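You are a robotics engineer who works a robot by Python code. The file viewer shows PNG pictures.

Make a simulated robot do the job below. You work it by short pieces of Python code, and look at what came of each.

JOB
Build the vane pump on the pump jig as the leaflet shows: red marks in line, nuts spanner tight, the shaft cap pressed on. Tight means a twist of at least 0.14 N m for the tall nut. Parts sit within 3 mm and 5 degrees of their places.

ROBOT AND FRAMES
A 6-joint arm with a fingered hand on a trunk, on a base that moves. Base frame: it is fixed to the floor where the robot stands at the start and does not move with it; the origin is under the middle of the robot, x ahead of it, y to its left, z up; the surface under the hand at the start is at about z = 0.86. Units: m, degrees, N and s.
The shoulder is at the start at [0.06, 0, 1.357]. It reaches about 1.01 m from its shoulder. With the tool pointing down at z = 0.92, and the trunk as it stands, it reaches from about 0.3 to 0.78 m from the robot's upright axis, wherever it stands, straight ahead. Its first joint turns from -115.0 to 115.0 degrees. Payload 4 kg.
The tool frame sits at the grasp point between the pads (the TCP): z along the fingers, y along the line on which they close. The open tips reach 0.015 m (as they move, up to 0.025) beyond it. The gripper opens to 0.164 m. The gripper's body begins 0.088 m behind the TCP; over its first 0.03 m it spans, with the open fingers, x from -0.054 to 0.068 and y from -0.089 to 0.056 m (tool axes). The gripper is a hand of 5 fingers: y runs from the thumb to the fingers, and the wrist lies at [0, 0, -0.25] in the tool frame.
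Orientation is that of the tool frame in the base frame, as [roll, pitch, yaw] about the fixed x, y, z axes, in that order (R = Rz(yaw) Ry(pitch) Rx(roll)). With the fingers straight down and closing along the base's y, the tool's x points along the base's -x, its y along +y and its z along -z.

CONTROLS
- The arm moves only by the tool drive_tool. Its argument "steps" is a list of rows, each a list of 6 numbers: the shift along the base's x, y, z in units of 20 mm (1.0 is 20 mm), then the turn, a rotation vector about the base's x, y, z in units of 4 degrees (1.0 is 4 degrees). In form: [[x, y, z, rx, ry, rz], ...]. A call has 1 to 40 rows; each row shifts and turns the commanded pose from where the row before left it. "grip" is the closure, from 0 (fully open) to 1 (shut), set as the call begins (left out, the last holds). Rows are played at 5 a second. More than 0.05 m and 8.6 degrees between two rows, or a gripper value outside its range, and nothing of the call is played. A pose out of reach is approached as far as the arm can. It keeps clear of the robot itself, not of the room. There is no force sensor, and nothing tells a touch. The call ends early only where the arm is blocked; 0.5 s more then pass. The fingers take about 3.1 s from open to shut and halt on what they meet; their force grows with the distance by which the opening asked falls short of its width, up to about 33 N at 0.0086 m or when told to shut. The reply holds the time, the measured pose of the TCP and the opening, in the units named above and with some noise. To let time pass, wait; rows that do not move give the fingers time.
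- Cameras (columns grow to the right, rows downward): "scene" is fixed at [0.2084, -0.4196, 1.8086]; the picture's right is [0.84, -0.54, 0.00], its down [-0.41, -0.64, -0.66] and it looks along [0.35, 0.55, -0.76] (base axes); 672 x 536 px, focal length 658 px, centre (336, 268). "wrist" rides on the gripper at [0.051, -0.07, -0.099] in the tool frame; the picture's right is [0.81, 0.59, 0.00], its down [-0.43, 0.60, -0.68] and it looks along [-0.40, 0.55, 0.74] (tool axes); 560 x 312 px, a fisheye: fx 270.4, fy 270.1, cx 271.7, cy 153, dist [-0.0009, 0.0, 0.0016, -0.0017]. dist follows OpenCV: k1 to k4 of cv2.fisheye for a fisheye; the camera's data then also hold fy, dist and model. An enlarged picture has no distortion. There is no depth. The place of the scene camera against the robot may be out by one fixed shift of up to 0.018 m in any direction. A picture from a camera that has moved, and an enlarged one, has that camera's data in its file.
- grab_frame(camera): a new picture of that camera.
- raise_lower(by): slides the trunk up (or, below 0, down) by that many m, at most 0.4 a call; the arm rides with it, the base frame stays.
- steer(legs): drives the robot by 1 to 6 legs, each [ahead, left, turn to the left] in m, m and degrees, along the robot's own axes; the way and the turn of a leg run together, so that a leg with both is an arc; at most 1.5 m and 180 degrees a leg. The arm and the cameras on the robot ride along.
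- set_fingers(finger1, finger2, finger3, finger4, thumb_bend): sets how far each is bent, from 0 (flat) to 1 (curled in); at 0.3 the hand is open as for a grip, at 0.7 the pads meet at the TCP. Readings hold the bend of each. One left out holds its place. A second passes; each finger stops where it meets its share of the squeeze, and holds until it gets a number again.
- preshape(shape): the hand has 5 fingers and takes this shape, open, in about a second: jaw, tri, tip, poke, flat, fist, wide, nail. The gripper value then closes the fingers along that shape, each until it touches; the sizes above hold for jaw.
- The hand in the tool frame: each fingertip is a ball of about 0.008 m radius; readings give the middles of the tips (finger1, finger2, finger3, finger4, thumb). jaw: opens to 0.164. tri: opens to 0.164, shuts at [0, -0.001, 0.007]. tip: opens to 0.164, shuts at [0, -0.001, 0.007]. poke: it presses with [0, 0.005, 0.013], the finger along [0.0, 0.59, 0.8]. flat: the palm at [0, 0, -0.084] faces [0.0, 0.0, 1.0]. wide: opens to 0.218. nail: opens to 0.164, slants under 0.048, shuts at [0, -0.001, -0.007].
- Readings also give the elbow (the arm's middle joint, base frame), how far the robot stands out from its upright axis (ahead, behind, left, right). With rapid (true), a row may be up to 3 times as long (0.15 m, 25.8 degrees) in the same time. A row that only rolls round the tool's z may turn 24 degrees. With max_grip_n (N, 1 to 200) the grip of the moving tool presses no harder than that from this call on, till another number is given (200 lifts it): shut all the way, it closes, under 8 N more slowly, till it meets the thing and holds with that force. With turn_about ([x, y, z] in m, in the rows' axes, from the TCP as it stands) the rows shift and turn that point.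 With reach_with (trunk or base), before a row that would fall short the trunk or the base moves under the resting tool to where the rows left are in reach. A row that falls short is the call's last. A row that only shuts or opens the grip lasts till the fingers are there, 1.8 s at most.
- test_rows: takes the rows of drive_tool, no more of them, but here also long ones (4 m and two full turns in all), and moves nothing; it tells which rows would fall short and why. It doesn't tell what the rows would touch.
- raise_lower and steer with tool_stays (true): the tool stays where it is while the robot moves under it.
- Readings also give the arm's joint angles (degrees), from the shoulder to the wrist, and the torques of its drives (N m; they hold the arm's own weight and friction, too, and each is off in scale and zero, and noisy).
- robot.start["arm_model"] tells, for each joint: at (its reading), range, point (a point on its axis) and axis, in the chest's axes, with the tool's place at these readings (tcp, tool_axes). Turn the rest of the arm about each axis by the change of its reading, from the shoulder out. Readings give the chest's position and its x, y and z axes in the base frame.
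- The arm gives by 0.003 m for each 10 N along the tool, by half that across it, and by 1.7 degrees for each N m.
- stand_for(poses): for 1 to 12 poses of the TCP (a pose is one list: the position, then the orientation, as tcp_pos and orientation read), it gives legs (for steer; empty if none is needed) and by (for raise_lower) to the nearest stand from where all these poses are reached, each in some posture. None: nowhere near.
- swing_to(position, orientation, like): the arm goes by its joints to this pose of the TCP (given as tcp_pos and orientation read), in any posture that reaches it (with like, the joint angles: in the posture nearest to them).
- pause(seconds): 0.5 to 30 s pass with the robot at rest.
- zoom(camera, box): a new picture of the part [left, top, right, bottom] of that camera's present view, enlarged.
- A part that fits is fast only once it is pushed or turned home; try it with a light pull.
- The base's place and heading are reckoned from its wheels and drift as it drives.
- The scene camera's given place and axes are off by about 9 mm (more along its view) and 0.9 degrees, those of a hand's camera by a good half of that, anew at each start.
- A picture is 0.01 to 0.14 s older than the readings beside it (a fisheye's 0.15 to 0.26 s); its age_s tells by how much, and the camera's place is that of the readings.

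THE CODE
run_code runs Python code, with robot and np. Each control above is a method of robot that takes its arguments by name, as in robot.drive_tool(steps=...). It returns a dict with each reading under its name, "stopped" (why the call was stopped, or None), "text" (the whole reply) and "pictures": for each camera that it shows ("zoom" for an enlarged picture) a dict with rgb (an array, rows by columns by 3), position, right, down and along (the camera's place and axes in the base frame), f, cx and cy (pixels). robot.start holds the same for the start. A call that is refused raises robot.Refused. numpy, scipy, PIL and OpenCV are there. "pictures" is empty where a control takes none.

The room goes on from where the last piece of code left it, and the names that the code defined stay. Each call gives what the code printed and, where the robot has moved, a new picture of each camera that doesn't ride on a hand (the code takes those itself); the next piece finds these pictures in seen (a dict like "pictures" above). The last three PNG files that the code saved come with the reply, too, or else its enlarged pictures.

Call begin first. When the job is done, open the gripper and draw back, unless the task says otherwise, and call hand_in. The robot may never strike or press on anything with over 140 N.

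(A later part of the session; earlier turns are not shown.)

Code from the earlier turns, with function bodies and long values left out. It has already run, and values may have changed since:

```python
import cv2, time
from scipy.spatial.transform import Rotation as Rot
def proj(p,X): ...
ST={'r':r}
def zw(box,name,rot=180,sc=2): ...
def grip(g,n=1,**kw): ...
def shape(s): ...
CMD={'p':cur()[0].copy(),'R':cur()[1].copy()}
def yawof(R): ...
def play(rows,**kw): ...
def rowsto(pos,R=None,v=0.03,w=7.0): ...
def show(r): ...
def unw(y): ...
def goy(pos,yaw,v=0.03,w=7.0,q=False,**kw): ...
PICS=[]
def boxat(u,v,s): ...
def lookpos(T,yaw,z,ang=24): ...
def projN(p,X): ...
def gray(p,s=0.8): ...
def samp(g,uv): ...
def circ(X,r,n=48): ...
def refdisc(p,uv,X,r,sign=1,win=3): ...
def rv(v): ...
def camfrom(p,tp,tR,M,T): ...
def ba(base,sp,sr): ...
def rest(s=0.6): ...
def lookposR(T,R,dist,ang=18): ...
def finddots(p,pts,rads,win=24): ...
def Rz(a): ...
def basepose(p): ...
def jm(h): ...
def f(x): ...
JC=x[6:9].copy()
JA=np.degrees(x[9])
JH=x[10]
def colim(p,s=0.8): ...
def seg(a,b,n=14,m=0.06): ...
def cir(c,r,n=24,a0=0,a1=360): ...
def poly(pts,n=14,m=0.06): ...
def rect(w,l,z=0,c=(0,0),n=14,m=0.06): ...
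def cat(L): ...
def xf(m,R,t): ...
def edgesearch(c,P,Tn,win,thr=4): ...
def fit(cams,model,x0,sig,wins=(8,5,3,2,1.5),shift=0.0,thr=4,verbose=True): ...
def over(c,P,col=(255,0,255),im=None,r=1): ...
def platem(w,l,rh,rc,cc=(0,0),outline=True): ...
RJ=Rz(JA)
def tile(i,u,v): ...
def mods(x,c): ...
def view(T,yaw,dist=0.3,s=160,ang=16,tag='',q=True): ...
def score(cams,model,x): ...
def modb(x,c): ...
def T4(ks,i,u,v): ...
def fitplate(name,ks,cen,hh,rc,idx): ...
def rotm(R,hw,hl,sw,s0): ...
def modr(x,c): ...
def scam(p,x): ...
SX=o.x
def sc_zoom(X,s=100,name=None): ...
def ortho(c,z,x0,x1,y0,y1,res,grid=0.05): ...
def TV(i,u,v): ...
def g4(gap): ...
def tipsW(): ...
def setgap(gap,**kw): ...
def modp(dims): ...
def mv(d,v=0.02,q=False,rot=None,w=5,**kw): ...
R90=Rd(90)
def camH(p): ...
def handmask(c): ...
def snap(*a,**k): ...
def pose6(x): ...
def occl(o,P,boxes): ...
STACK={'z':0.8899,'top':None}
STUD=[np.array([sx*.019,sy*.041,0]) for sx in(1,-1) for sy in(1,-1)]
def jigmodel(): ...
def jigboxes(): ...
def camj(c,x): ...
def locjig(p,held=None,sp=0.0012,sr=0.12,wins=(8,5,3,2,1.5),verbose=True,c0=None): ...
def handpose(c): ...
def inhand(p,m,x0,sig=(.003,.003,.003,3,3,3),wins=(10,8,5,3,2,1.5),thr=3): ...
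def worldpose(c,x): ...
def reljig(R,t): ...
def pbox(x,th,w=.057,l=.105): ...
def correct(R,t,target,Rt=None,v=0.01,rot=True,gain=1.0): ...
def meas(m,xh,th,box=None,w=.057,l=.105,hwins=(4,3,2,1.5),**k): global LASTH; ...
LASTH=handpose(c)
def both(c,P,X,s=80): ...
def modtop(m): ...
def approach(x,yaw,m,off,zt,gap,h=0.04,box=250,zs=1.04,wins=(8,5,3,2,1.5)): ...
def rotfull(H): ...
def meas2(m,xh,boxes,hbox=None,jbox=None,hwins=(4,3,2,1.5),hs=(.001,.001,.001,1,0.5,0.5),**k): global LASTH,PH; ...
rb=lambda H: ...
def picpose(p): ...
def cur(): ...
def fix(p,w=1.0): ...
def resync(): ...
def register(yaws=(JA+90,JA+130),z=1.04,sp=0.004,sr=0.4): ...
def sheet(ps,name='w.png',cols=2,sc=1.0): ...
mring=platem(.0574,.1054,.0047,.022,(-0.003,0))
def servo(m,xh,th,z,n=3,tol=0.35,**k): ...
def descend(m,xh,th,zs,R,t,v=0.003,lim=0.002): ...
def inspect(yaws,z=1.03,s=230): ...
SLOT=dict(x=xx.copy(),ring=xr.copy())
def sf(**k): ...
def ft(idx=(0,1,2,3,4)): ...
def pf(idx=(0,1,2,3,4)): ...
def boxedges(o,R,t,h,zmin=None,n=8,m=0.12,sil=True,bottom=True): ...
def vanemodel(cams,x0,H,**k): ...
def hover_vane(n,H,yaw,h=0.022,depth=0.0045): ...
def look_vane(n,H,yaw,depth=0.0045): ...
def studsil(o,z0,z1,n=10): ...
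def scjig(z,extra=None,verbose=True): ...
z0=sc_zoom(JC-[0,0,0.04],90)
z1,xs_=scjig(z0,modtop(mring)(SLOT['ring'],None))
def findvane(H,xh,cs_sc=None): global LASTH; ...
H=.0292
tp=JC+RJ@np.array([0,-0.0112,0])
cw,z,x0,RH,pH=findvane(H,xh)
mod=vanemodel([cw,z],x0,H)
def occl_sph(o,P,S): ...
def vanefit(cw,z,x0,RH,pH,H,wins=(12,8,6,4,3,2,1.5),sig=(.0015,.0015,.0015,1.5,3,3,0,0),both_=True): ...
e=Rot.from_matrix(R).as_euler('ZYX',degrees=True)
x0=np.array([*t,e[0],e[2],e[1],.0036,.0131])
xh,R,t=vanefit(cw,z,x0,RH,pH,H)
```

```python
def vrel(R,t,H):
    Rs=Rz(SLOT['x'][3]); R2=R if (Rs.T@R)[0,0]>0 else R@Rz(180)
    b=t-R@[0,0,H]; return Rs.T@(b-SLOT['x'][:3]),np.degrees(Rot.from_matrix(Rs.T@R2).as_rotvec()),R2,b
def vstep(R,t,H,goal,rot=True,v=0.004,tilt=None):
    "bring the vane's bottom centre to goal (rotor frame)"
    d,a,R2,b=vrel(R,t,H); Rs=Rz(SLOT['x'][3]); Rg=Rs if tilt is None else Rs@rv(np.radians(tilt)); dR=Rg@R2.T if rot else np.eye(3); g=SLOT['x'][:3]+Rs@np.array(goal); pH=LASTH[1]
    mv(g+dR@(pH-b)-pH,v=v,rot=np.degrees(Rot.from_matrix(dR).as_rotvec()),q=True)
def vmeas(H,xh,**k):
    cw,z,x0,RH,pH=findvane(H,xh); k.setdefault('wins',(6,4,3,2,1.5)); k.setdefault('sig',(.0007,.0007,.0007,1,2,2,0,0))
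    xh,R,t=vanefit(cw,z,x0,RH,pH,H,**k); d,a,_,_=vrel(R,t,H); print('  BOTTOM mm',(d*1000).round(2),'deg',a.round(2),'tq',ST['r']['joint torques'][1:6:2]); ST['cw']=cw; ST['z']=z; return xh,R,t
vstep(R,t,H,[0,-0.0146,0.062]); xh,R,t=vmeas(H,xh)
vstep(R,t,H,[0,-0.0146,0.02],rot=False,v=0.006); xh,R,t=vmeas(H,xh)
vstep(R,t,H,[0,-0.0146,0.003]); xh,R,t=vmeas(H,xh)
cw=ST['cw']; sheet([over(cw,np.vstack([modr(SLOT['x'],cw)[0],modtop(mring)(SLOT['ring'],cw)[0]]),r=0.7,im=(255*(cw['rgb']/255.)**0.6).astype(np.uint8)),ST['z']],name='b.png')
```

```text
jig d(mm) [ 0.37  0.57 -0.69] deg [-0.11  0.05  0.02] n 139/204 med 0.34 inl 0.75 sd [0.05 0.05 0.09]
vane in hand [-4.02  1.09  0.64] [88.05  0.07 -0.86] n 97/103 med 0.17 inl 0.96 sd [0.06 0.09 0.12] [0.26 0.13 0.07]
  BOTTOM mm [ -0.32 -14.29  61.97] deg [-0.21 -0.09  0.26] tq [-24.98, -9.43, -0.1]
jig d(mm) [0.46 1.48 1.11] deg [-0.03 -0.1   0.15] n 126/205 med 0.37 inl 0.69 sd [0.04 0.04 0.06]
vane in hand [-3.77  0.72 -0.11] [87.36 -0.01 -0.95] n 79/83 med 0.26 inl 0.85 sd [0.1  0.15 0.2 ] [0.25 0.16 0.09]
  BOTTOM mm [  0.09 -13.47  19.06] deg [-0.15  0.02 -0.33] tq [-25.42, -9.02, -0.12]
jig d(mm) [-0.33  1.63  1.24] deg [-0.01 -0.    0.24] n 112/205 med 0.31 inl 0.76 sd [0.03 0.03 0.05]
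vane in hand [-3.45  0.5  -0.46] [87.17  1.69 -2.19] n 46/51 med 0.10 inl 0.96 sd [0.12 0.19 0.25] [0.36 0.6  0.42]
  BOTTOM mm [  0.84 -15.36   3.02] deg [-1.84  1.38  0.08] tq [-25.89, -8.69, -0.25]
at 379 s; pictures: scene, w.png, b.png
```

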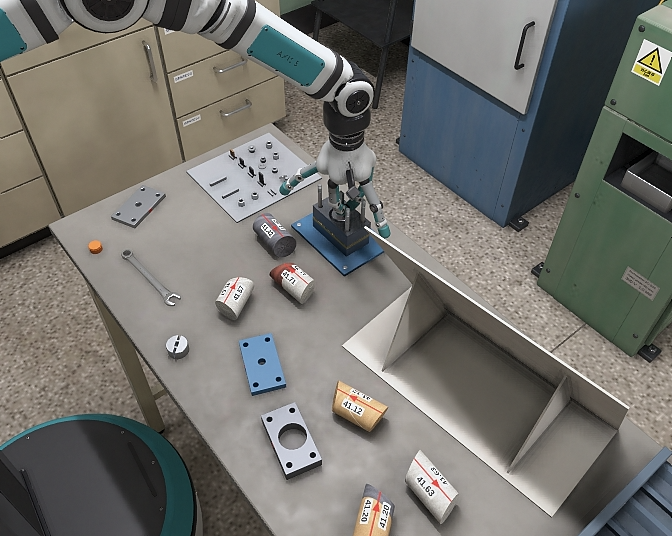

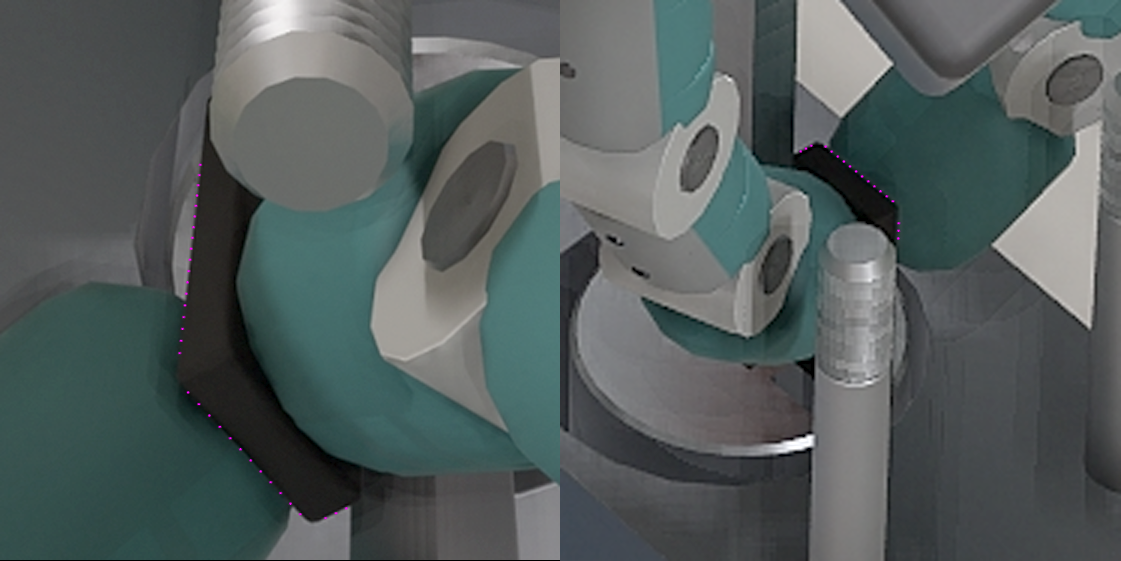

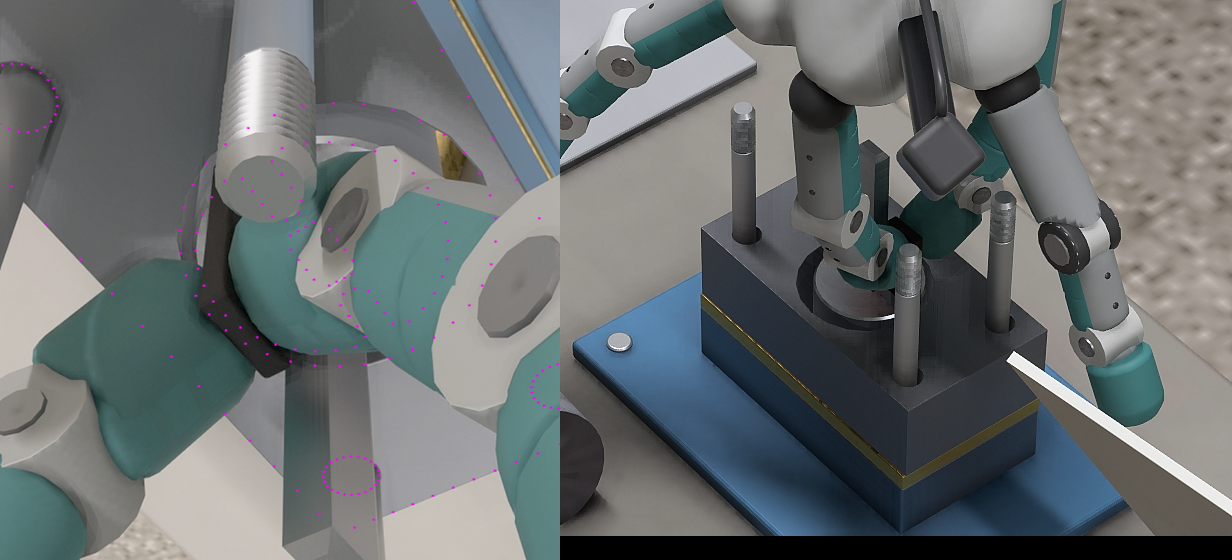

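```python
XH_good=np.array([-4.02e-3,1.09e-3,0.64e-3,88.05,0.07,-0.86])
def fingerspheres(RH,pH):
    "rough spheres along each finger, from the fingertip readings"
    S=[]
    for tip in ST['r']['fingertips']:
        t=R90@np.array(tip); r=np.hypot(t[0],t[1]); u=np.array([t[0],t[1],0])/max(r,1e-6)
        S.append((t,u,r))
    return S
def jigclean(o):
    z0=STACK['z']+0.003; L=[cir(X,0.0041,24) for X in jm(JH)[:4]]+[cir(X,0.00305,28) for X in STUD]
    A=xf(cat(L),RJ,JC); G=[0]*96+[1]*112
    if z0<0.960:
        B=cat(studsil(o,z0,0.964,14)); A=cat([A,B]); G+=[2]*len(B[0])
    return A[0],A[1],np.array(G)
def occl_cyl(o,P):
    hid=np.zeros(len(P),bool); d=P-o
    for s,r,zt in [(s,0.0043,0.981) for s in STUD]+[(np.zeros(3),0.0058,0.982)]:
        c=JC+RJ@s; dd=d[:,:2]; t=np.clip(((c[:2]-o[:2])@dd.T)/(dd**2).sum(1),0,1); q=o+d*t[:,None]
        hid|=(np.linalg.norm(q[:,:2]-c[:2],axis=1)<r)&(q[:,2]<zt+0.003)&(np.linalg.norm(P[:,:2]-c[:2],axis=1)>0.0062)
    return hid
def locjig2(p,held=None,sp=0.0012,sr=0.12,wins=(8,5,3,2,1.5),verbose=True,c0=None):
    c=fix(p) if c0 is None else c0; B=jigboxes()[:1]; RH,pH=handpose(c)
    for R,t,h in (held or []): B.append((RH@R,pH+RH@t,np.array(h)+0.002))
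    P,Tn,G=jigclean(c['position']); v=~occl(c['position'],P,B)&~occl_cyl(c['position'],P); P,Tn,G=P[v],Tn[v],G[v]
    def mod(x,cc):
        R=rv(np.radians(x[3:6])); return (P-pH-x[:3])@R+pH,Tn@R
    x,inf=fit([c],mod,np.zeros(6),[sp]*3+[sr]*3,wins=wins,verbose=False)
    R=rv(np.radians(x[3:6])); c2=dict(c,position=pH+x[:3]+R@(c['position']-pH),right=R@c['right'],down=R@c['down'],along=R@c['along'])
    e,n,ok=edgesearch(c2,P,Tn,1.5); r=abs(((projN(c2,P)-e)*n).sum(1))
    if verbose: print('jig2 d(mm)',(x[:3]*1000).round(2),'deg',x[3:].round(2),[(int((ok&(G==g)).sum()),round(float(np.median(r[ok&(G==g)])),2)) if (ok&(G==g)).any() else 0 for g in range(3)],'sd',(inf['sd'][:3]*1000).round(2))
    c2['vis']=P; return c2
js=[p for p in PICS[-8:]][1::2]
ims=[]
for p in js:
    c1=locjig(p); c2=locjig2(p,c0=c1,sp=0.001,sr=0.3); ims.append(over(c2,c2['vis'],r=0.6))
sheet(ims[1:],cols=3)
```

```text
jig d(mm) [-1.28  0.58  1.29] deg [-0.    0.09  0.02] n 141/219 med 0.34 inl 0.74 sd [0.06 0.05 0.09]
jig2 d(mm) [ 0.14  0.12 -0.22] deg [ 0.03  0.07 -0.  ] [(48, 0.52), (84, 0.26), (65, 0.37)] sd [0.05 0.04 0.08]
jig d(mm) [ 0.37  0.56 -0.68] deg [-0.11  0.05  0.03] n 140/218 med 0.34 inl 0.76 sd [0.05 0.05 0.09]
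jig2 d(mm) [ 0.07  0.11 -0.13] deg [0.02 0.09 0.05] [(48, 0.45), (84, 0.21), (64, 0.37)] sd [0.04 0.04 0.08]
jig d(mm) [0.46 1.48 1.11] deg [-0.03 -0.1   0.15] n 126/205 med 0.37 inl 0.69 sd [0.04 0.04 0.06]
jig2 d(mm) [ 0.09  0.1  -0.14] deg [ 0.04  0.   -0.01] [(48, 0.38), (78, 0.38), (71, 0.45)] sd [0.03 0.03 0.05]
jig d(mm) [-0.33  1.63  1.24] deg [-0.01 -0.    0.24] n 112/205 med 0.31 inl 0.76 sd [0.03 0.03 0.05]
jig2 d(mm) [ 0.01  0.03 -0.02] deg [-0.02  0.   -0.07] [(42, 0.44), (59, 0.25), (58, 0.35)] sd [0.03 0.03 0.04]
at 379 s; pictures: w.png
```

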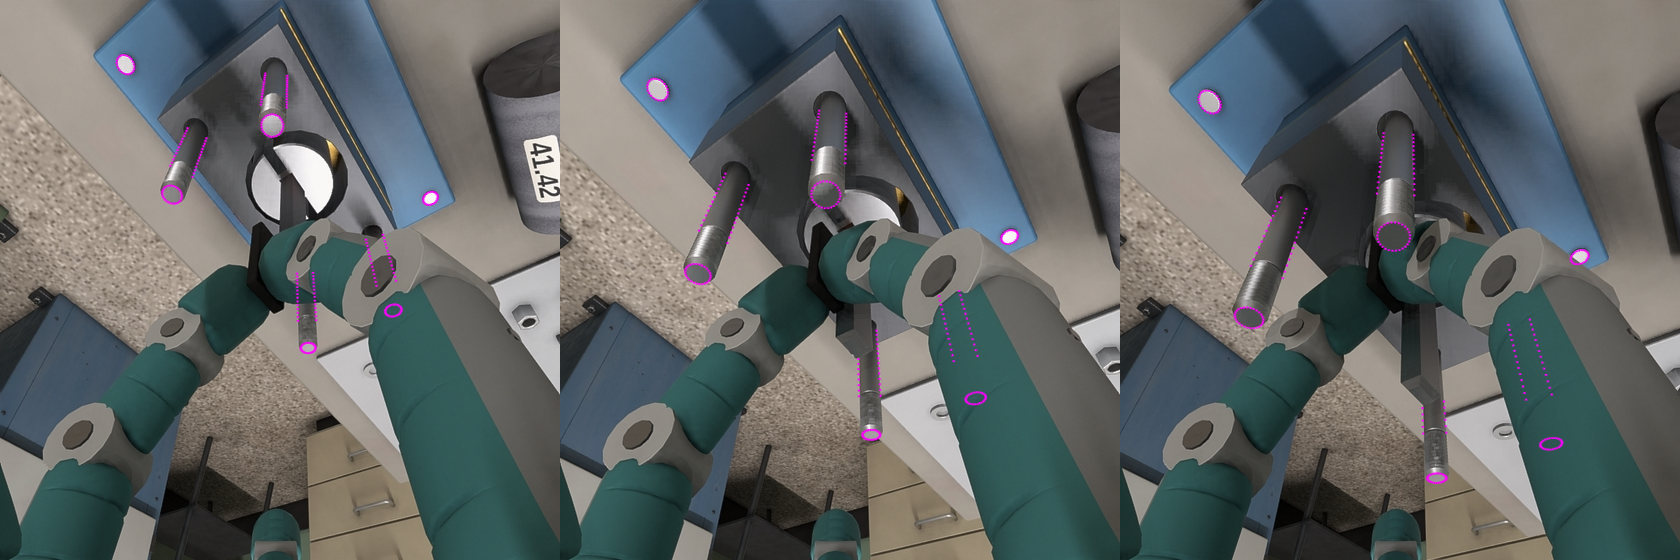

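```python
def vpose(H,xh,verbose=True):
    global LASTH
    rest(); pj=snap(boxat(272,130,270)); R0,t0=pose6(xh); hb=[(R0,t0-R0@[0,0,H/2],(.002,.007,H/2))]
    c=locjig(pj,hb,verbose=False); c=locjig2(pj,hb,c0=c,sp=0.0007,sr=0.2,wins=(3,2,1.5),verbose=False); LASTH=RH,pH=handpose(c); R,t=RH@R0,pH+RH@t0
    d,a,_,_=vrel(R,t,H); ST['cj']=c
    if verbose: print('  BOTTOM mm',(d*1000).round(2),'deg',a.round(2),'tq',ST['r']['joint torques'][1:6:2])
    return R,t,d,a
def vservo(H,xh,goal,n=6,tol=(0.00012,0.00015,0.0005)):
    for i in range(n):
        R,t,d,a=vpose(H,xh)
        if np.all(np.abs(d-goal)<tol) and np.abs(a).max()<0.7: break
        if i<n-1: vstep(R,t,H,goal,rot=np.abs(a).max()>0.7,v=0.002)
    return R,t,d
xh=XH_good.copy()
R,t,d=vservo(H,xh,np.array([0,-0.0146,0.0015]))
ref=snap(boxat(272,125,130)); sheet([ref])
```

```text
BOTTOM mm [  0.72 -14.99   4.01] deg [-0.25  0.04  0.87] tq [-25.51, -8.99, -0.13]
  BOTTOM mm [ -0.71 -14.9    1.34] deg [-0.01  0.01  0.11] tq [-25.25, -8.96, -0.11]
  BOTTOM mm [  0.44 -14.63   1.33] deg [-0.03 -0.03  0.08] tq [-25.46, -8.84, -0.13]
  BOTTOM mm [ -0.59 -13.9    1.22] deg [-0.02 -0.02  0.1 ] tq [-25.52, -9.11, -0.15]
  BOTTOM mm [ -0.25 -15.43   1.23] deg [-0.03 -0.02  0.06] tq [-25.37, -8.97, -0.14]
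  BOTTOM mm [  0.1  -14.54   2.19] deg [-0.03 -0.01  0.07] tq [-25.41, -8.91, -0.15]
at 385 s; pictures: scene, w.png
```

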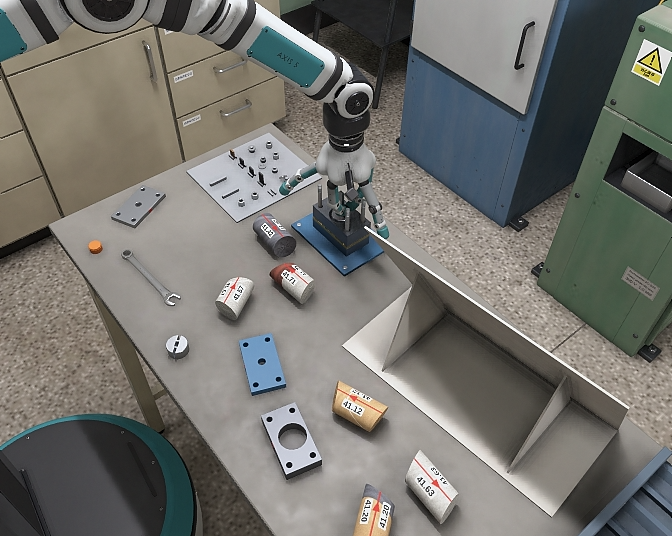

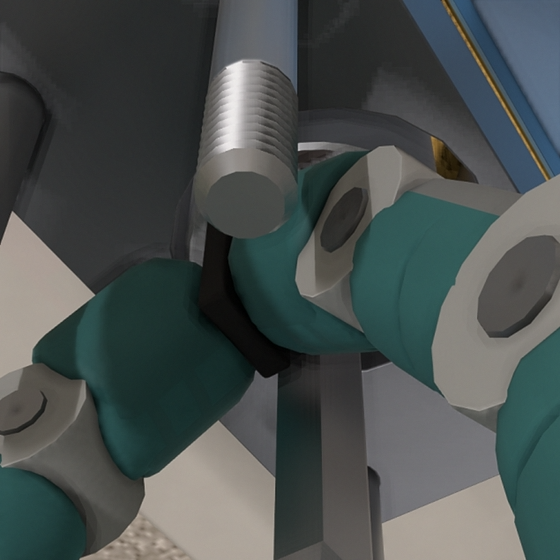

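```python
def trunk(dz):
    r=robot.raise_lower(by=float(dz)); ST['r']=r; CMD['p']=CMD['p']+[0,0,dz]; return r
def vcheck(H,xh):
    "vane in hand from the wrist picture only"
    pz=snap(boxat(272,125,130)); c=ST['cj']; cw=dict(pz,position=c['position'],right=c['right'],down=c['down'],along=c['along']); return cw
def vdiff(a,b):
    A=(255*(a['rgb']/255.)**0.6).astype(np.uint8)[90:420,130:370]; B=(255*(b['rgb']/255.)**0.6).astype(np.uint8)[90:420,130:370]
    return np.dstack([A.mean(2),B.mean(2),B.mean(2)]).astype(np.uint8)
ims=[]
for dz in (-0.0015,-0.002):
    r=trunk(dz); print(r['stopped'],r['trunk travel left (down, up)'],r['joint angles']); R,t,d,a=vpose(H,xh); pf((0,3)); ims.append(vdiff(ref,vcheck(H,xh)))
sheet(ims,cols=4,sc=1.5)
```

```text
None [-0.884, 0.106] [8.8, 68.6, 0.0, 63.5, 0.4, 46.9, -106.0]
  BOTTOM mm [ -0.13 -14.4    1.07] deg [-0.04 -0.    0.09] tq [-25.45, -9.03, -0.13]
bend [0.7, 0.08, 0.02, 0.7, 0.31] [ 8.7 -3.2  6.3] [-8.  -2.3  6.3]
None [-0.882, 0.108] [8.8, 68.4, 0.0, 63.7, 0.4, 47.0, -106.0]
  BOTTOM mm [ -0.29 -14.28  -1.04] deg [0.02 0.01 0.09] tq [-25.5, -8.95, -0.14]
bend [0.7, 0.08, 0.02, 0.7, 0.31] [ 8.7 -3.2  6.3] [-8.  -2.3  6.3]
at 387 s; pictures: scene, w.png
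```

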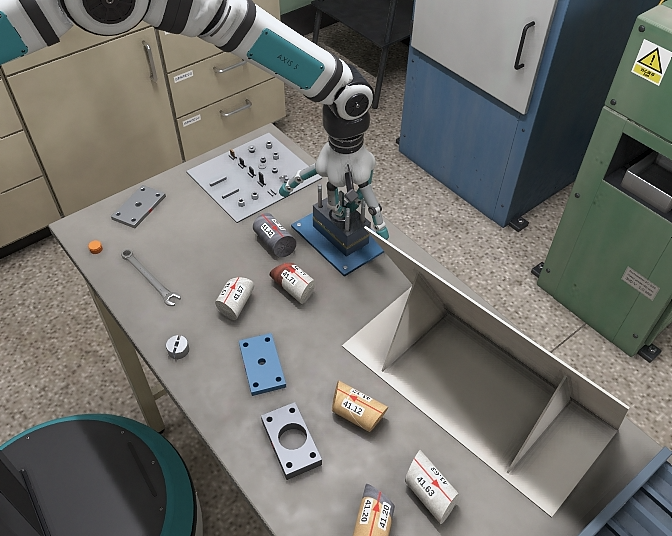

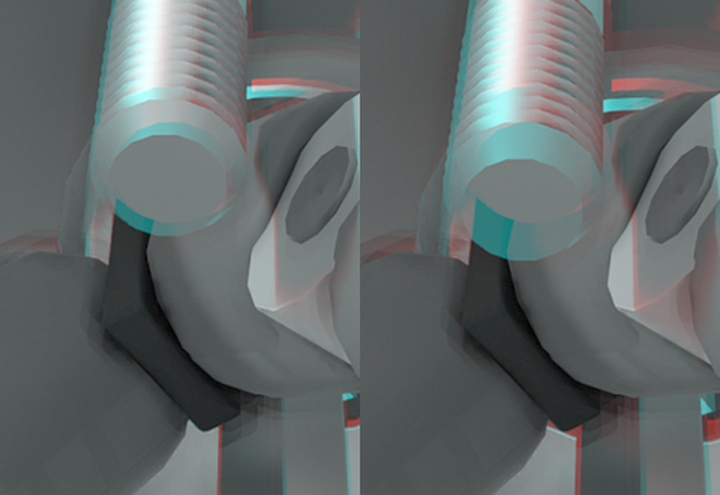

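```python
ims=[]
for dz in (-0.003,-0.006):
    r=trunk(dz); R,t,d,a=vpose(H,xh); pf((0,3)); ims.append(vdiff(ref,vcheck(H,xh)))
sheet(ims+[sc_zoom(JC-[0,0,0.04],60)['rgb'][100:430,150:550]],cols=4,sc=1.5)
```

```text
BOTTOM mm [ -0.52 -14.25  -4.15] deg [-0.01  0.04  0.07] tq [-25.49, -8.91, -0.13]
bend [0.7, 0.08, 0.02, 0.7, 0.31] [ 8.7 -3.2  6.3] [-8.  -2.3  6.3]
  BOTTOM mm [ -0.38 -14.43 -10.16] deg [-0.03  0.    0.06] tq [-25.22, -8.92, -0.12]
bend [0.7, 0.08, 0.02, 0.7, 0.31] [ 8.7 -3.2  6.3] [-8.  -2.3  6.3]
at 390 s; pictures: scene, w.png
```

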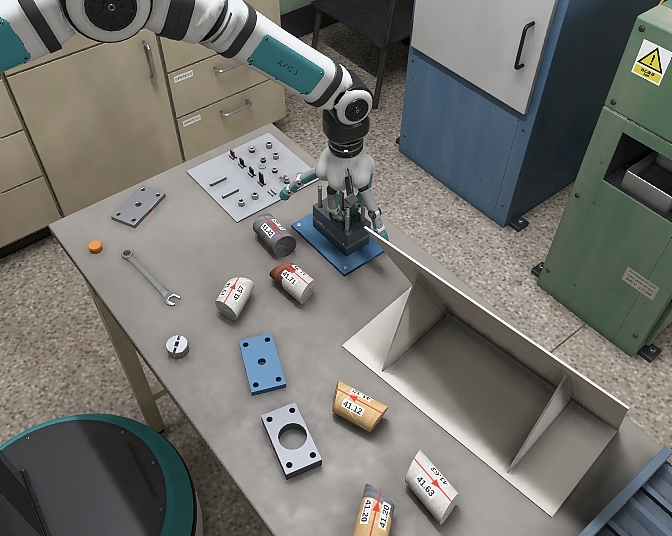

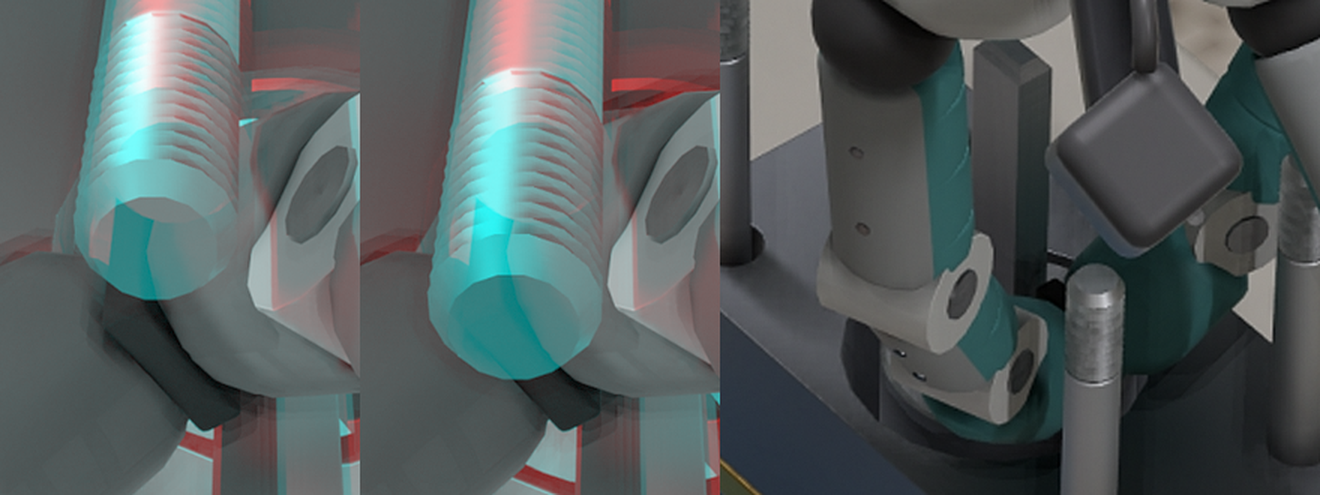

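```python
sf(finger1=0.65,finger4=0.65); rest(); pf((0,3))
trunk(0.0125); mv([0,0,0.065],v=0.012); rest()
c=locjig(snap(boxat(272,90,170)))
sheet([c,sc_zoom(JC-[0,0,0.05],60)])
```

```text
bend [0.65, 0.08, 0.02, 0.65, 0.31] [17.3 -6.4  6.8] [-17.5  -5.7   6.9]
t 394.5 p [0.7263, 0.3039, 1.0211] o [-179.9, 0.9, -172.9] gap 0.0831 res [ 0.   1.6  1.5 -0.3 -0.1  0.3] J7 -106.0 
jig d(mm) [0.43 0.27 0.01] deg [-0.02 -0.07 -0.08] n 128/219 med 0.37 inl 0.75 sd [0.04 0.04 0.05]
at 395 s; pictures: scene, w.png
```

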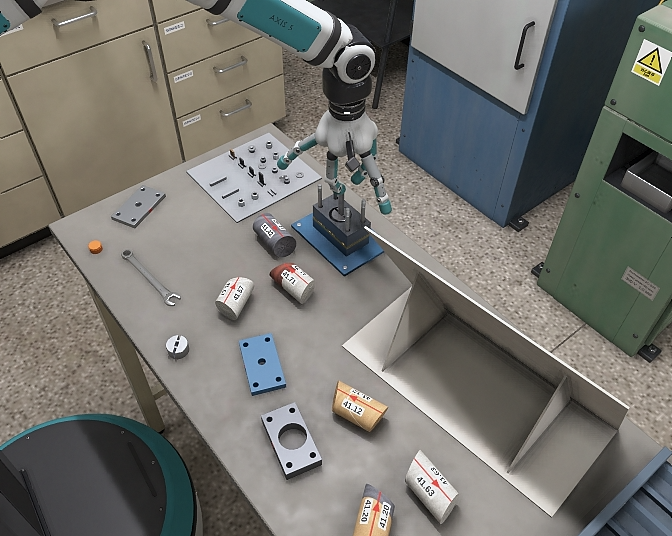

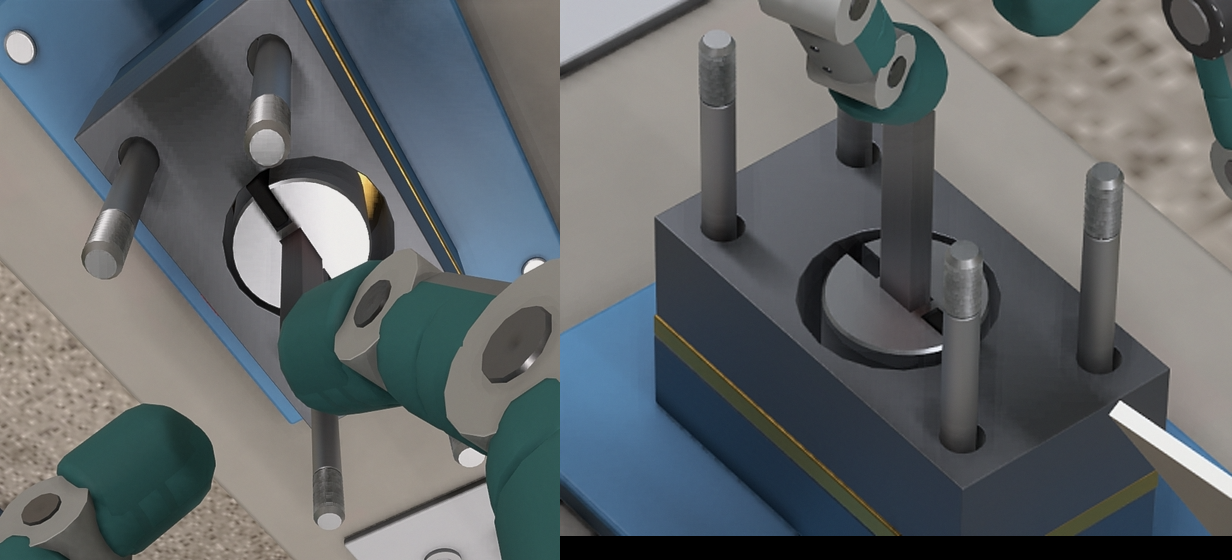

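```python
def pick_vane(n,H,yaw=184.8,depth=0.0045):
    d=hover_vane(n,H,yaw,depth=depth)
    mv(d,v=0.006,q=True); sf(finger1=0.655,finger4=0.655); d=look_vane(n,H,yaw,depth)
    assert np.abs(d).max()<0.003
    mv(d,q=True); sf(finger1=0.725,finger4=0.725); rest(); pf((0,3))
    mv([0,0,0.03],v=0.004); rest(); pf((0,3))
    sheet([snap(boxat(272,135,130)),sc_zoom(CMD['p'],60)])
mv([0,0,0.02],q=True)
pick_vane('v2',.029)
```

```text
bend [0.62, 0.08, 0.02, 0.62, 0.23] [23.6 -8.6  6.5] [67.9 94.1 -9.8] [-68.7  95.4 -10. ] [-22.9  -7.8   6.8] [  -0.7 -103.2    0.5]
fit [ 0.672   0.5323  0.8937  4.994  -0.0644  0.0234  0.0035  0.0132] n 37/43 med 0.14 inl 0.89
shift [ -1.7829  -3.0936 -23.0163]
fit [ 0.6714  0.5331  0.8938  5.0242 -0.0477  0.0392  0.0035  0.0132] n 43/43 med 0.17 inl 0.98
shift [-0.2786  0.0044 -0.548 ]
bend [0.7, 0.08, 0.02, 0.7, 0.26] [ 7.8 -1.5  6. ] [-8.5 -1.5  6.5]
t 409.4 p [0.672, 0.5368, 0.9268] o [179.9, -0.1, -174.8] gap 0.0885 res [3.3 2.3 3.  0.1 0.1 0.3] J7 -83.0 
bend [0.7, 0.08, 0.02, 0.7, 0.31] [ 7.8 -1.5  6. ] [-8.  -1.6  6. ]
at 410 s; pictures: scene, w.png
```

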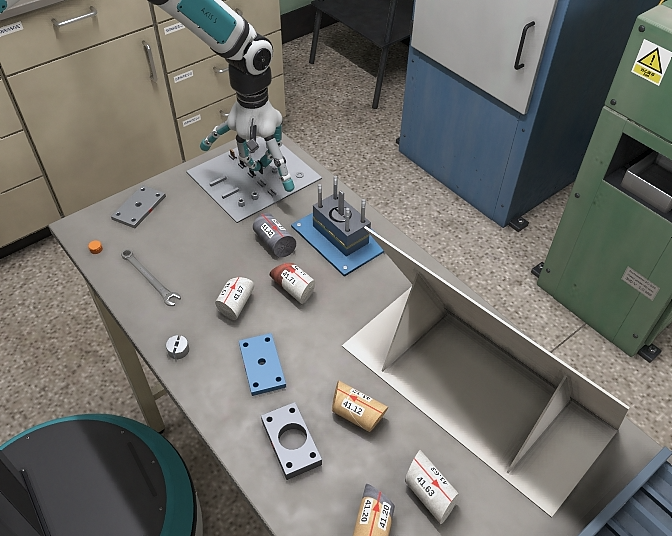

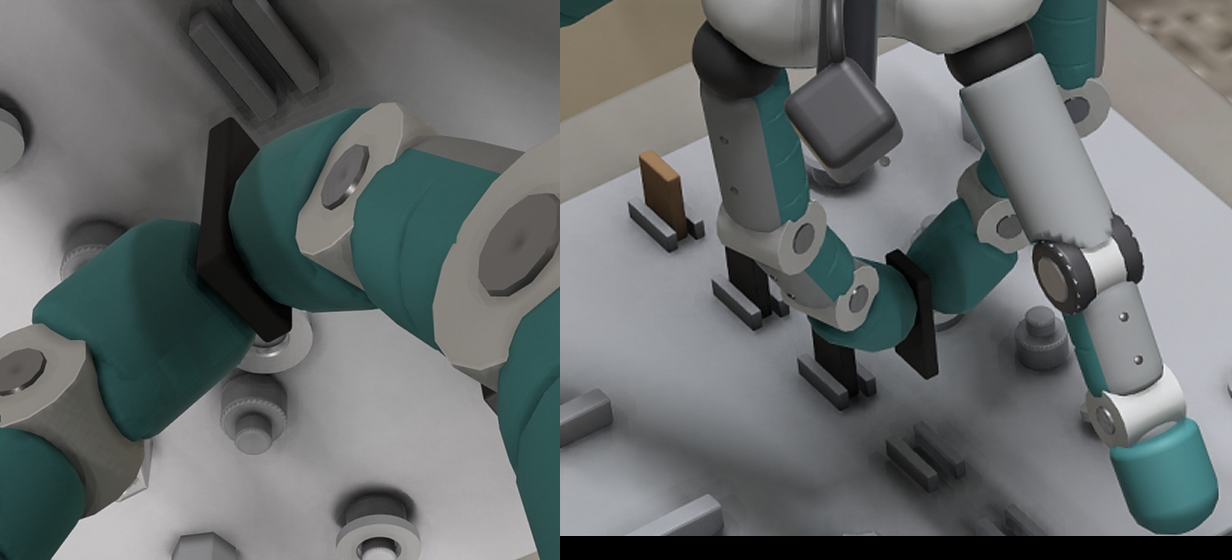

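```python
def findvane(H,xh):
    global LASTH
    rest(); pz=snap(boxat(272,125,130)); pj=snap(boxat(272,130,270))
    R0,t0=pose6(xh); hb=[(R0,t0-R0@[0,0,H/2],(.002,.007,H/2))]; c=locjig(pj,hb,verbose=False); c=locjig2(pj,hb,c0=c,sp=0.0007,sr=0.2,wins=(3,2,1.5),verbose=False); LASTH=RH,pH=handpose(c)
    cw=dict(pz,position=c['position'],right=c['right'],down=c['down'],along=c['along'])
    Rw,tw=RH@R0,pH+RH@t0; z=sc_zoom(tw-[0,0,0.02],90); z['hand']=handmask(z)
    e=Rot.from_matrix(Rw).as_euler('ZYX',degrees=True); x0=np.array([*tw,e[0],e[2],e[1],.0036,.0131])
    return cw,z,x0,RH,pH
mv([0,0,1.04-CMD['p'][2]],q=True)
goy([JC[0],JC[1]-0.012,1.04],JA+180,v=0.02,q=True); goy([JC[0],JC[1]-0.012,1.022],JA+180,v=0.01,q=True)
xh=np.array([-0.004,0.0007,0.0005,89,0,0])
xa,R,t=vmeas(H,xh,wins=(12,8,6,4,3,2,1.5),sig=(.0015,.0015,.0015,1.5,3,3,0,0))
mv([0,0,0.015],q=True); tp=JC+RJ@np.array([0,0.0105,0]); goy([tp[0],tp[1],1.037],JA,q=True); goy([tp[0],tp[1],1.02],JA,v=0.01,q=True)
xb_,R,t=vmeas(H,xa)
```

```text
vane in hand [-4.13  1.22  2.18] [89.27 -0.34  0.45] n 93/103 med 0.20 inl 0.95 sd [0.06 0.09 0.12] [0.21 0.12 0.06]
  BOTTOM mm [  0.36 -10.14  71.41] deg [ 0.43 -0.32 -0.78] tq [-25.12, -9.39, -0.06]
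vane in hand [-3.19  0.26  0.43] [88.92  0.11 -0.11] n 64/105 med 0.20 inl 0.89 sd [0.03 0.05 0.06] [0.19 0.1  0.07]
  BOTTOM mm [ 1.73 20.43 67.35] deg [ 0.09  0.11 -1.22] tq [-24.93, -9.19, -0.11]
at 424 s; pictures: scene, w.png
```

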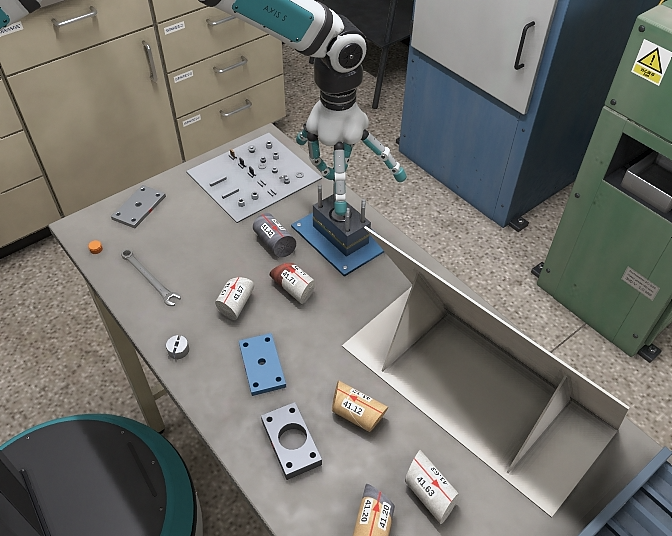

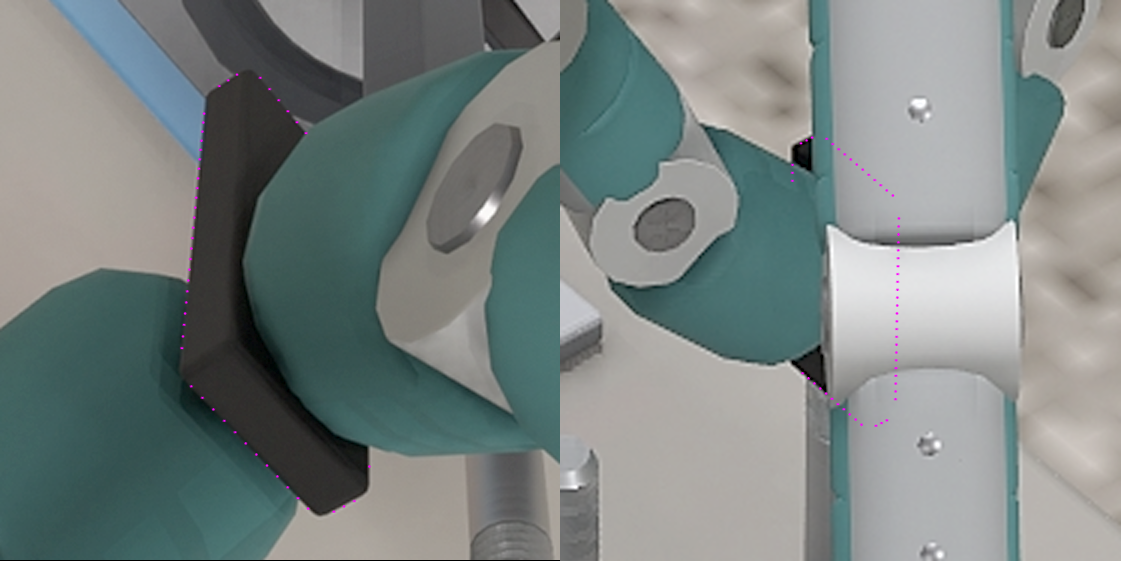

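```python
def vanejoint(sets,xh,H,free=True,dims=(.0036,.0131)):
    cams=[];U={};HP={}
    R0,t0=pose6(xh)
    for cw,z,x0,RH,pH in sets:
        R,t=RH@R0,pH+RH@t0
        for c in (cw,z):
            c=dict(c,hand=np.zeros_like(c['hand'])); s=np.sign((RH.T@(c['position']-pH))[1])
            S=[(pH+RH@np.array([-0.003-0.3*k,s*(0.0095+0.85*k),-0.0058+0.55*k]),0.0098) for k in np.arange(0,0.03,0.003)]
            P,Tn=boxedges(c['position'],R,t-R@[0,0,H/2],np.array([*dims,H])/2,n=12,m=0.08)
            W=xf((P*np.array([*dims,H])/2-[0,0,H/2],Tn),R,t)[0]; v=~occl(c['position'],W,jigboxes()[1:])&~occl_sph(c['position'],W,S)
            U[id(c['rgb'])]=(P[v],Tn[v]); HP[id(c['rgb'])]=(RH,pH); cams.append(c)
    def mod(x,c):
        P,Tn=U[id(c['rgb'])]; return xf(xf((P*x[6:9]/2-[0,0,x[8]/2],Tn),*pose6(x)),*HP[id(c['rgb'])])
    s=1 if free else 0
    x,inf=fit(cams,mod,[*xh,*dims,H],[.001,.001,.001,1,2,2,.0002*s,.0003*s,.0005*s],wins=(10,8,6,4,3,2,1.5),thr=2.5,shift=0.00012,verbose=False)
    print('joint',(x[:3]*1000).round(2),x[3:6].round(2),(x[6:]*1000).round(2),'n %d/%d med %.2f inl %.2f'%(inf['n'],inf['tot'],inf['med'],inf['inl']),'cam shifts',[((a['position']-b['position'])*1000).round(2) for a,b in zip(inf['cams'],cams)])
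    ims=[]
    for c in inf['cams']:
        s,k=(280,1.5) if c['rgb'].shape[1]==560 else (140,3); RH,pH=HP[id(c['rgb'])]
        u,v=proj(c,pH+RH@(x[:3]-[0,0,H/2])); u0=int(np.clip(u-s/2,0,c['rgb'].shape[1]-s)); v0=int(np.clip(v-s/2,0,c['rgb'].shape[0]-s))
        im=cv2.resize(c['rgb'][v0:v0+s,u0:u0+s],None,fx=k,fy=k,interpolation=cv2.INTER_CUBIC); im=(255*(im/255.)**0.7).astype(np.uint8)
        ims.append(over(dict(c,rgb=im,f=c['f']*k,cx=(c['cx']-u0+0.5)*k-0.5,cy=(c['cy']-v0+0.5)*k-0.5),mod(x,c)[0],r=0.7))
    sheet(ims,cols=4); return x
def vane2views(H,xh,z=1.024,**k):
    sets=[]
    for yaw in (109,-35):
        goy([JC[0],JC[1],z+0.008],yaw,q=True); goy([JC[0],JC[1],z],yaw,q=True); sets.append(findvane(H,xh))
    return sets
mv([0,0,0.012],q=True)
sets=vane2views(H,xb_); x=vanejoint(sets,xb_,H)
```

```text
joint [-3.39  0.4   0.76] [88.58 -0.17  0.14] [ 3.64 13.02 29.2 ] n 219/232 med 0.18 inl 0.95 cam shifts [array([ 0.08, -0.06,  0.06]), array([-0.17,  0.  , -0.11]), array([-0.11, -0.01,  0.09]), array([ 0.06, -0.09, -0.05])]
at 435 s; pictures: scene, w.png
```

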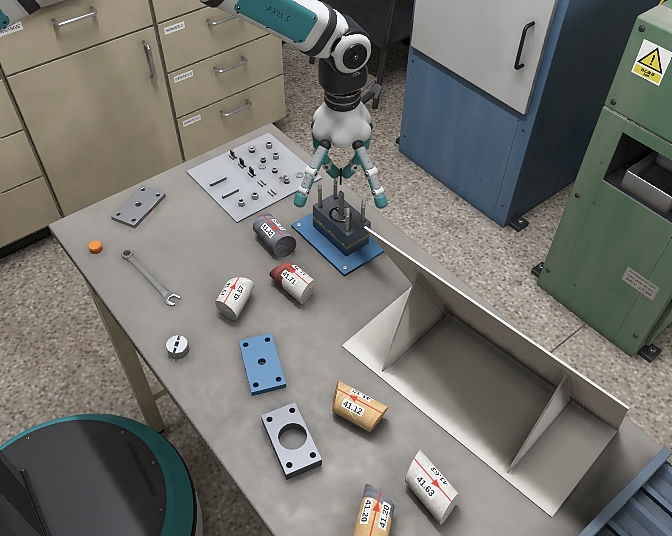

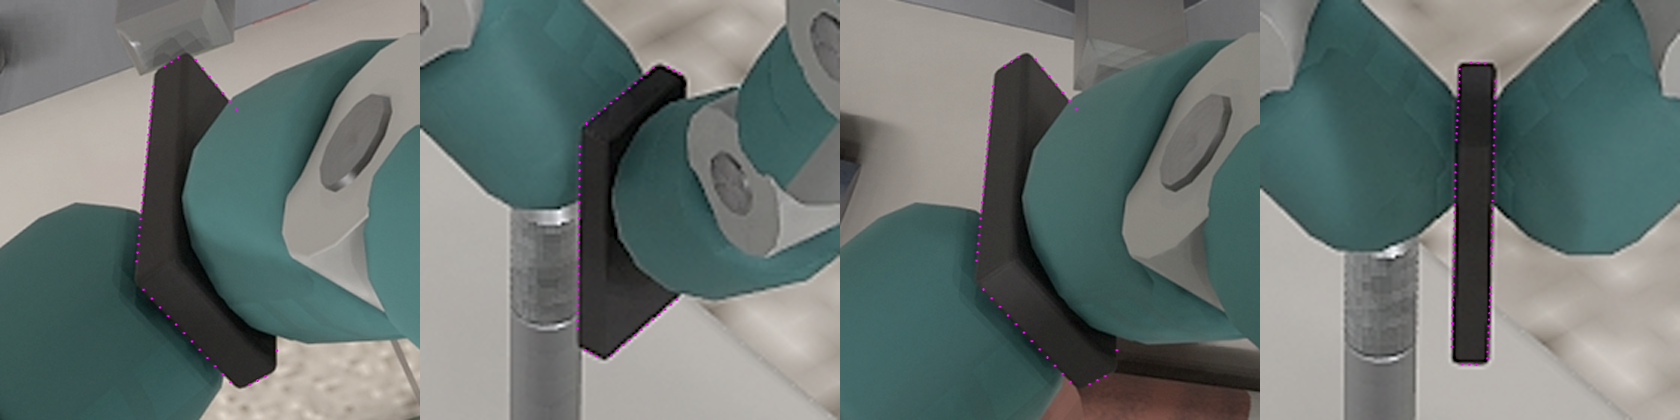

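```python
xh=x[:6].copy()
def slotupdate(cams,ring=True):
    x0=SLOT['x']; xx,inf=fit(cams,modr,x0,[.0005,.0005,.0003,1,0,0,0,0,0],wins=(4,3,2,1.5),verbose=False); SLOT['x']=xx
    xr,inf2=fit(cams,modtop(mring),SLOT['ring'],[.0005,.0005,.0003,0.5],wins=(4,3,2,1.5),verbose=False); SLOT['ring']=xr
    bore=xr[:3]+Rz(xr[3])@[-0.003,0,0]
    print('rotor',(RJ.T@(xx[:3]-JC)*1000).round(2),round(xx[3]-JA,2),inf['n'],round(inf['inl'],2),'ring',(RJ.T@(xr[:3]-JC)*1000).round(2),round(xr[3]-JA,2),'bore in rotor frame',(Rz(xx[3]).T@(bore-xx[:3])*1000).round(2))
wide=[locjig2(p,c0=locjig(p,verbose=False),sp=0.0007,sr=0.2,wins=(3,2,1.5),verbose=False) for p in PICS[-8:][1::2]]
slotupdate(wide)
goy([tp[0],tp[1]-0.004,1.03],JA,q=True)
R,t,d,a=vpose(H,xh); vstep(R,t,H,[0,0.0145,0.062]); R,t,d,a=vpose(H,xh)
vstep(R,t,H,[0,0.0145,0.02],rot=False,v=0.006); R,t,d,a=vpose(H,xh)
vstep(R,t,H,[0,0.0145,0.003])
R,t,d=vservo(H,xh,np.array([0,0.0145,0.002]),n=8,tol=(0.00015,0.0002,0.001))
ref=snap(boxat(272,125,130)); sheet([ref,sc_zoom(JC-[0,0,0.04],60)])
```

```text
rotor [  0.22  -0.28 -55.01] 0.28 209 0.92 ring [  0.73  -0.54 -55.  ] 0.05 bore in rotor frame [-2.49 -0.25  0.01]
  BOTTOM mm [ 2.27 15.83 78.45] deg [-0.19  0.2  -1.54] tq [-24.74, -9.31, -0.11]
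  BOTTOM mm [ 0.42 14.55 61.99] deg [-0.01  0.22 -0.28] tq [-24.97, -9.32, -0.15]
  BOTTOM mm [ 0.2  14.35 19.49] deg [-0.03  0.14 -0.28] tq [-25.47, -9.02, -0.12]
  BOTTOM mm [-0.87 15.    3.52] deg [-0.02 -0.43  0.25] tq [-25.45, -8.77, -0.14]
  BOTTOM mm [ 0.07 14.4   1.99] deg [-0.01 -0.41  0.23] tq [-25.48, -8.91, -0.14]
at 445 s; pictures: scene, w.png
```

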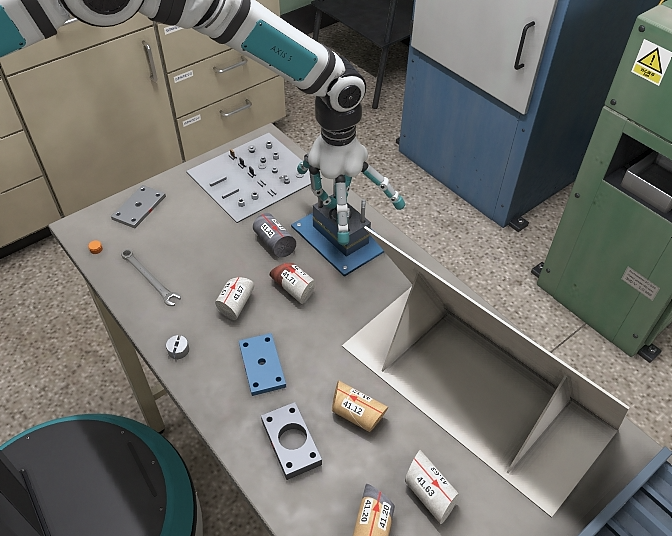

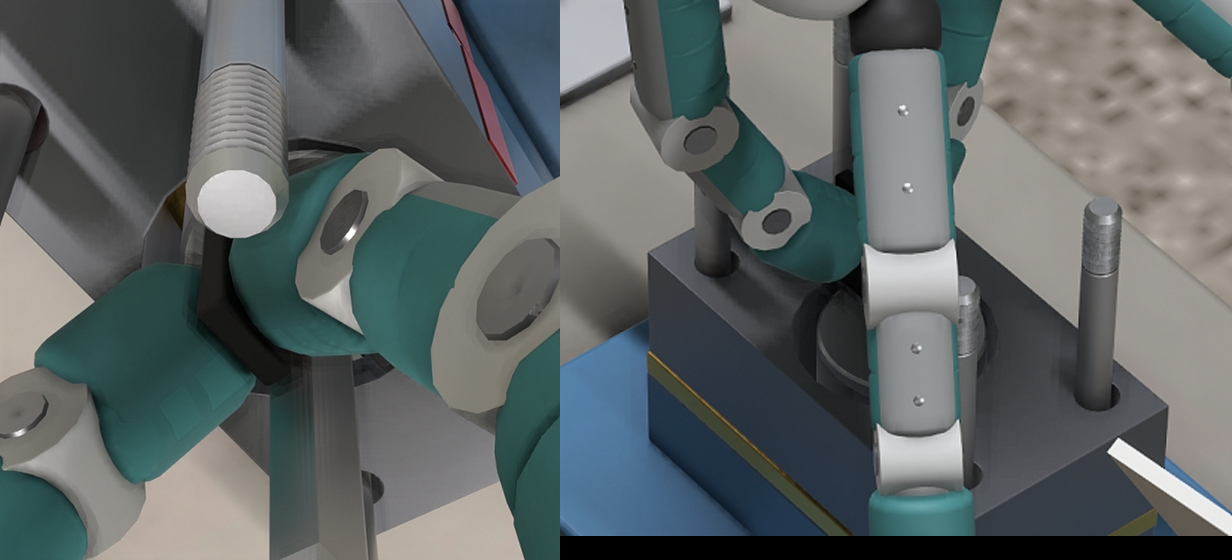

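```python
ims=[]
for dz in (-0.0035,-0.002):
    r=trunk(dz); R,t,d,a=vpose(H,xh); pf((0,3)); ims.append(vdiff(ref,vcheck(H,xh)))
sheet(ims,cols=4,sc=1.5)
```

```text
BOTTOM mm [ 0.21 14.6  -1.47] deg [-0.01 -0.46  0.27] tq [-25.54, -8.68, -0.2]
bend [0.7, 0.08, 0.02, 0.7, 0.31] [ 7.8 -1.5  6. ] [-7.4 -3.1  6.1]
  BOTTOM mm [ 0.15 14.54 -3.71] deg [-0.   -0.43  0.24] tq [-25.19, -8.83, -0.13]
bend [0.7, 0.08, 0.02, 0.7, 0.31] [ 7.8 -1.5  6. ] [-7.4 -3.1  6.1]
at 447 s; pictures: scene, w.png
```

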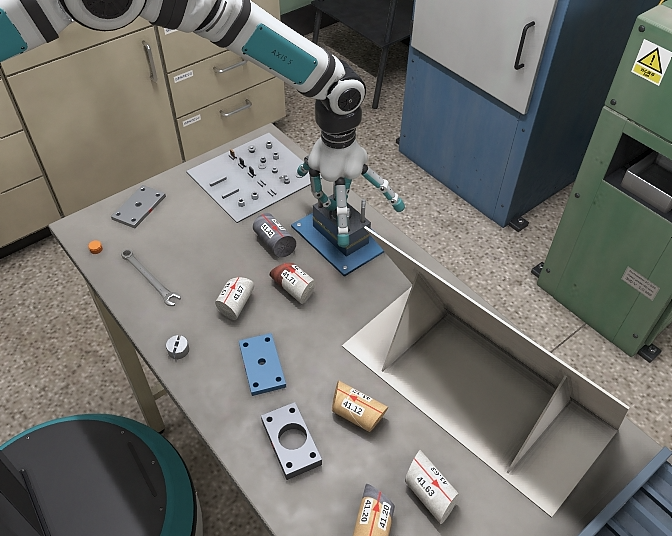

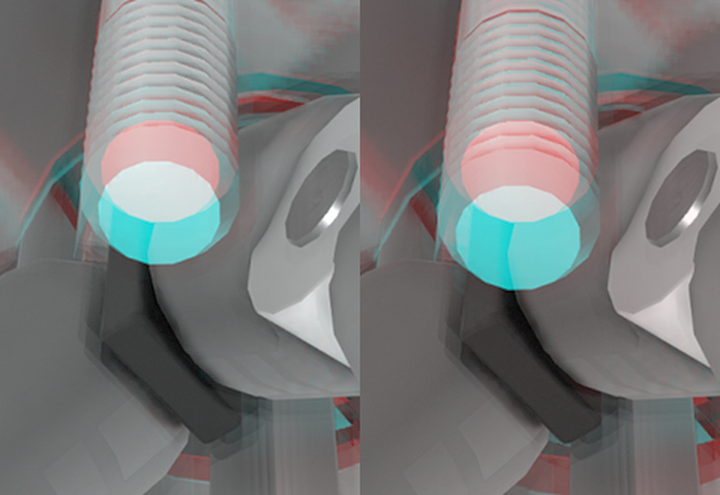

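```python
trunk(-0.0065); R,t,d,a=vpose(H,xh)
sf(finger1=0.65,finger4=0.65); rest(); trunk(0.012); mv([0,0,0.08],v=0.012,q=True)
shape('tri'); setgap(0.1)
goy([JC[0]-0.02,JC[1],1.03],JA+126,q=True); rest()
c=fix(snap(boxat(272,90,130)))
sheet([(255*(c['rgb']/255.)**0.7).astype(np.uint8),sc_zoom(JC-[0,0,0.05],60)])
```

```text
BOTTOM mm [ 0.4  14.28 -9.96] deg [ 0.02 -0.38  0.25] tq [-25.59, -8.75, -0.12]
at 461 s; pictures: scene, w.png
```

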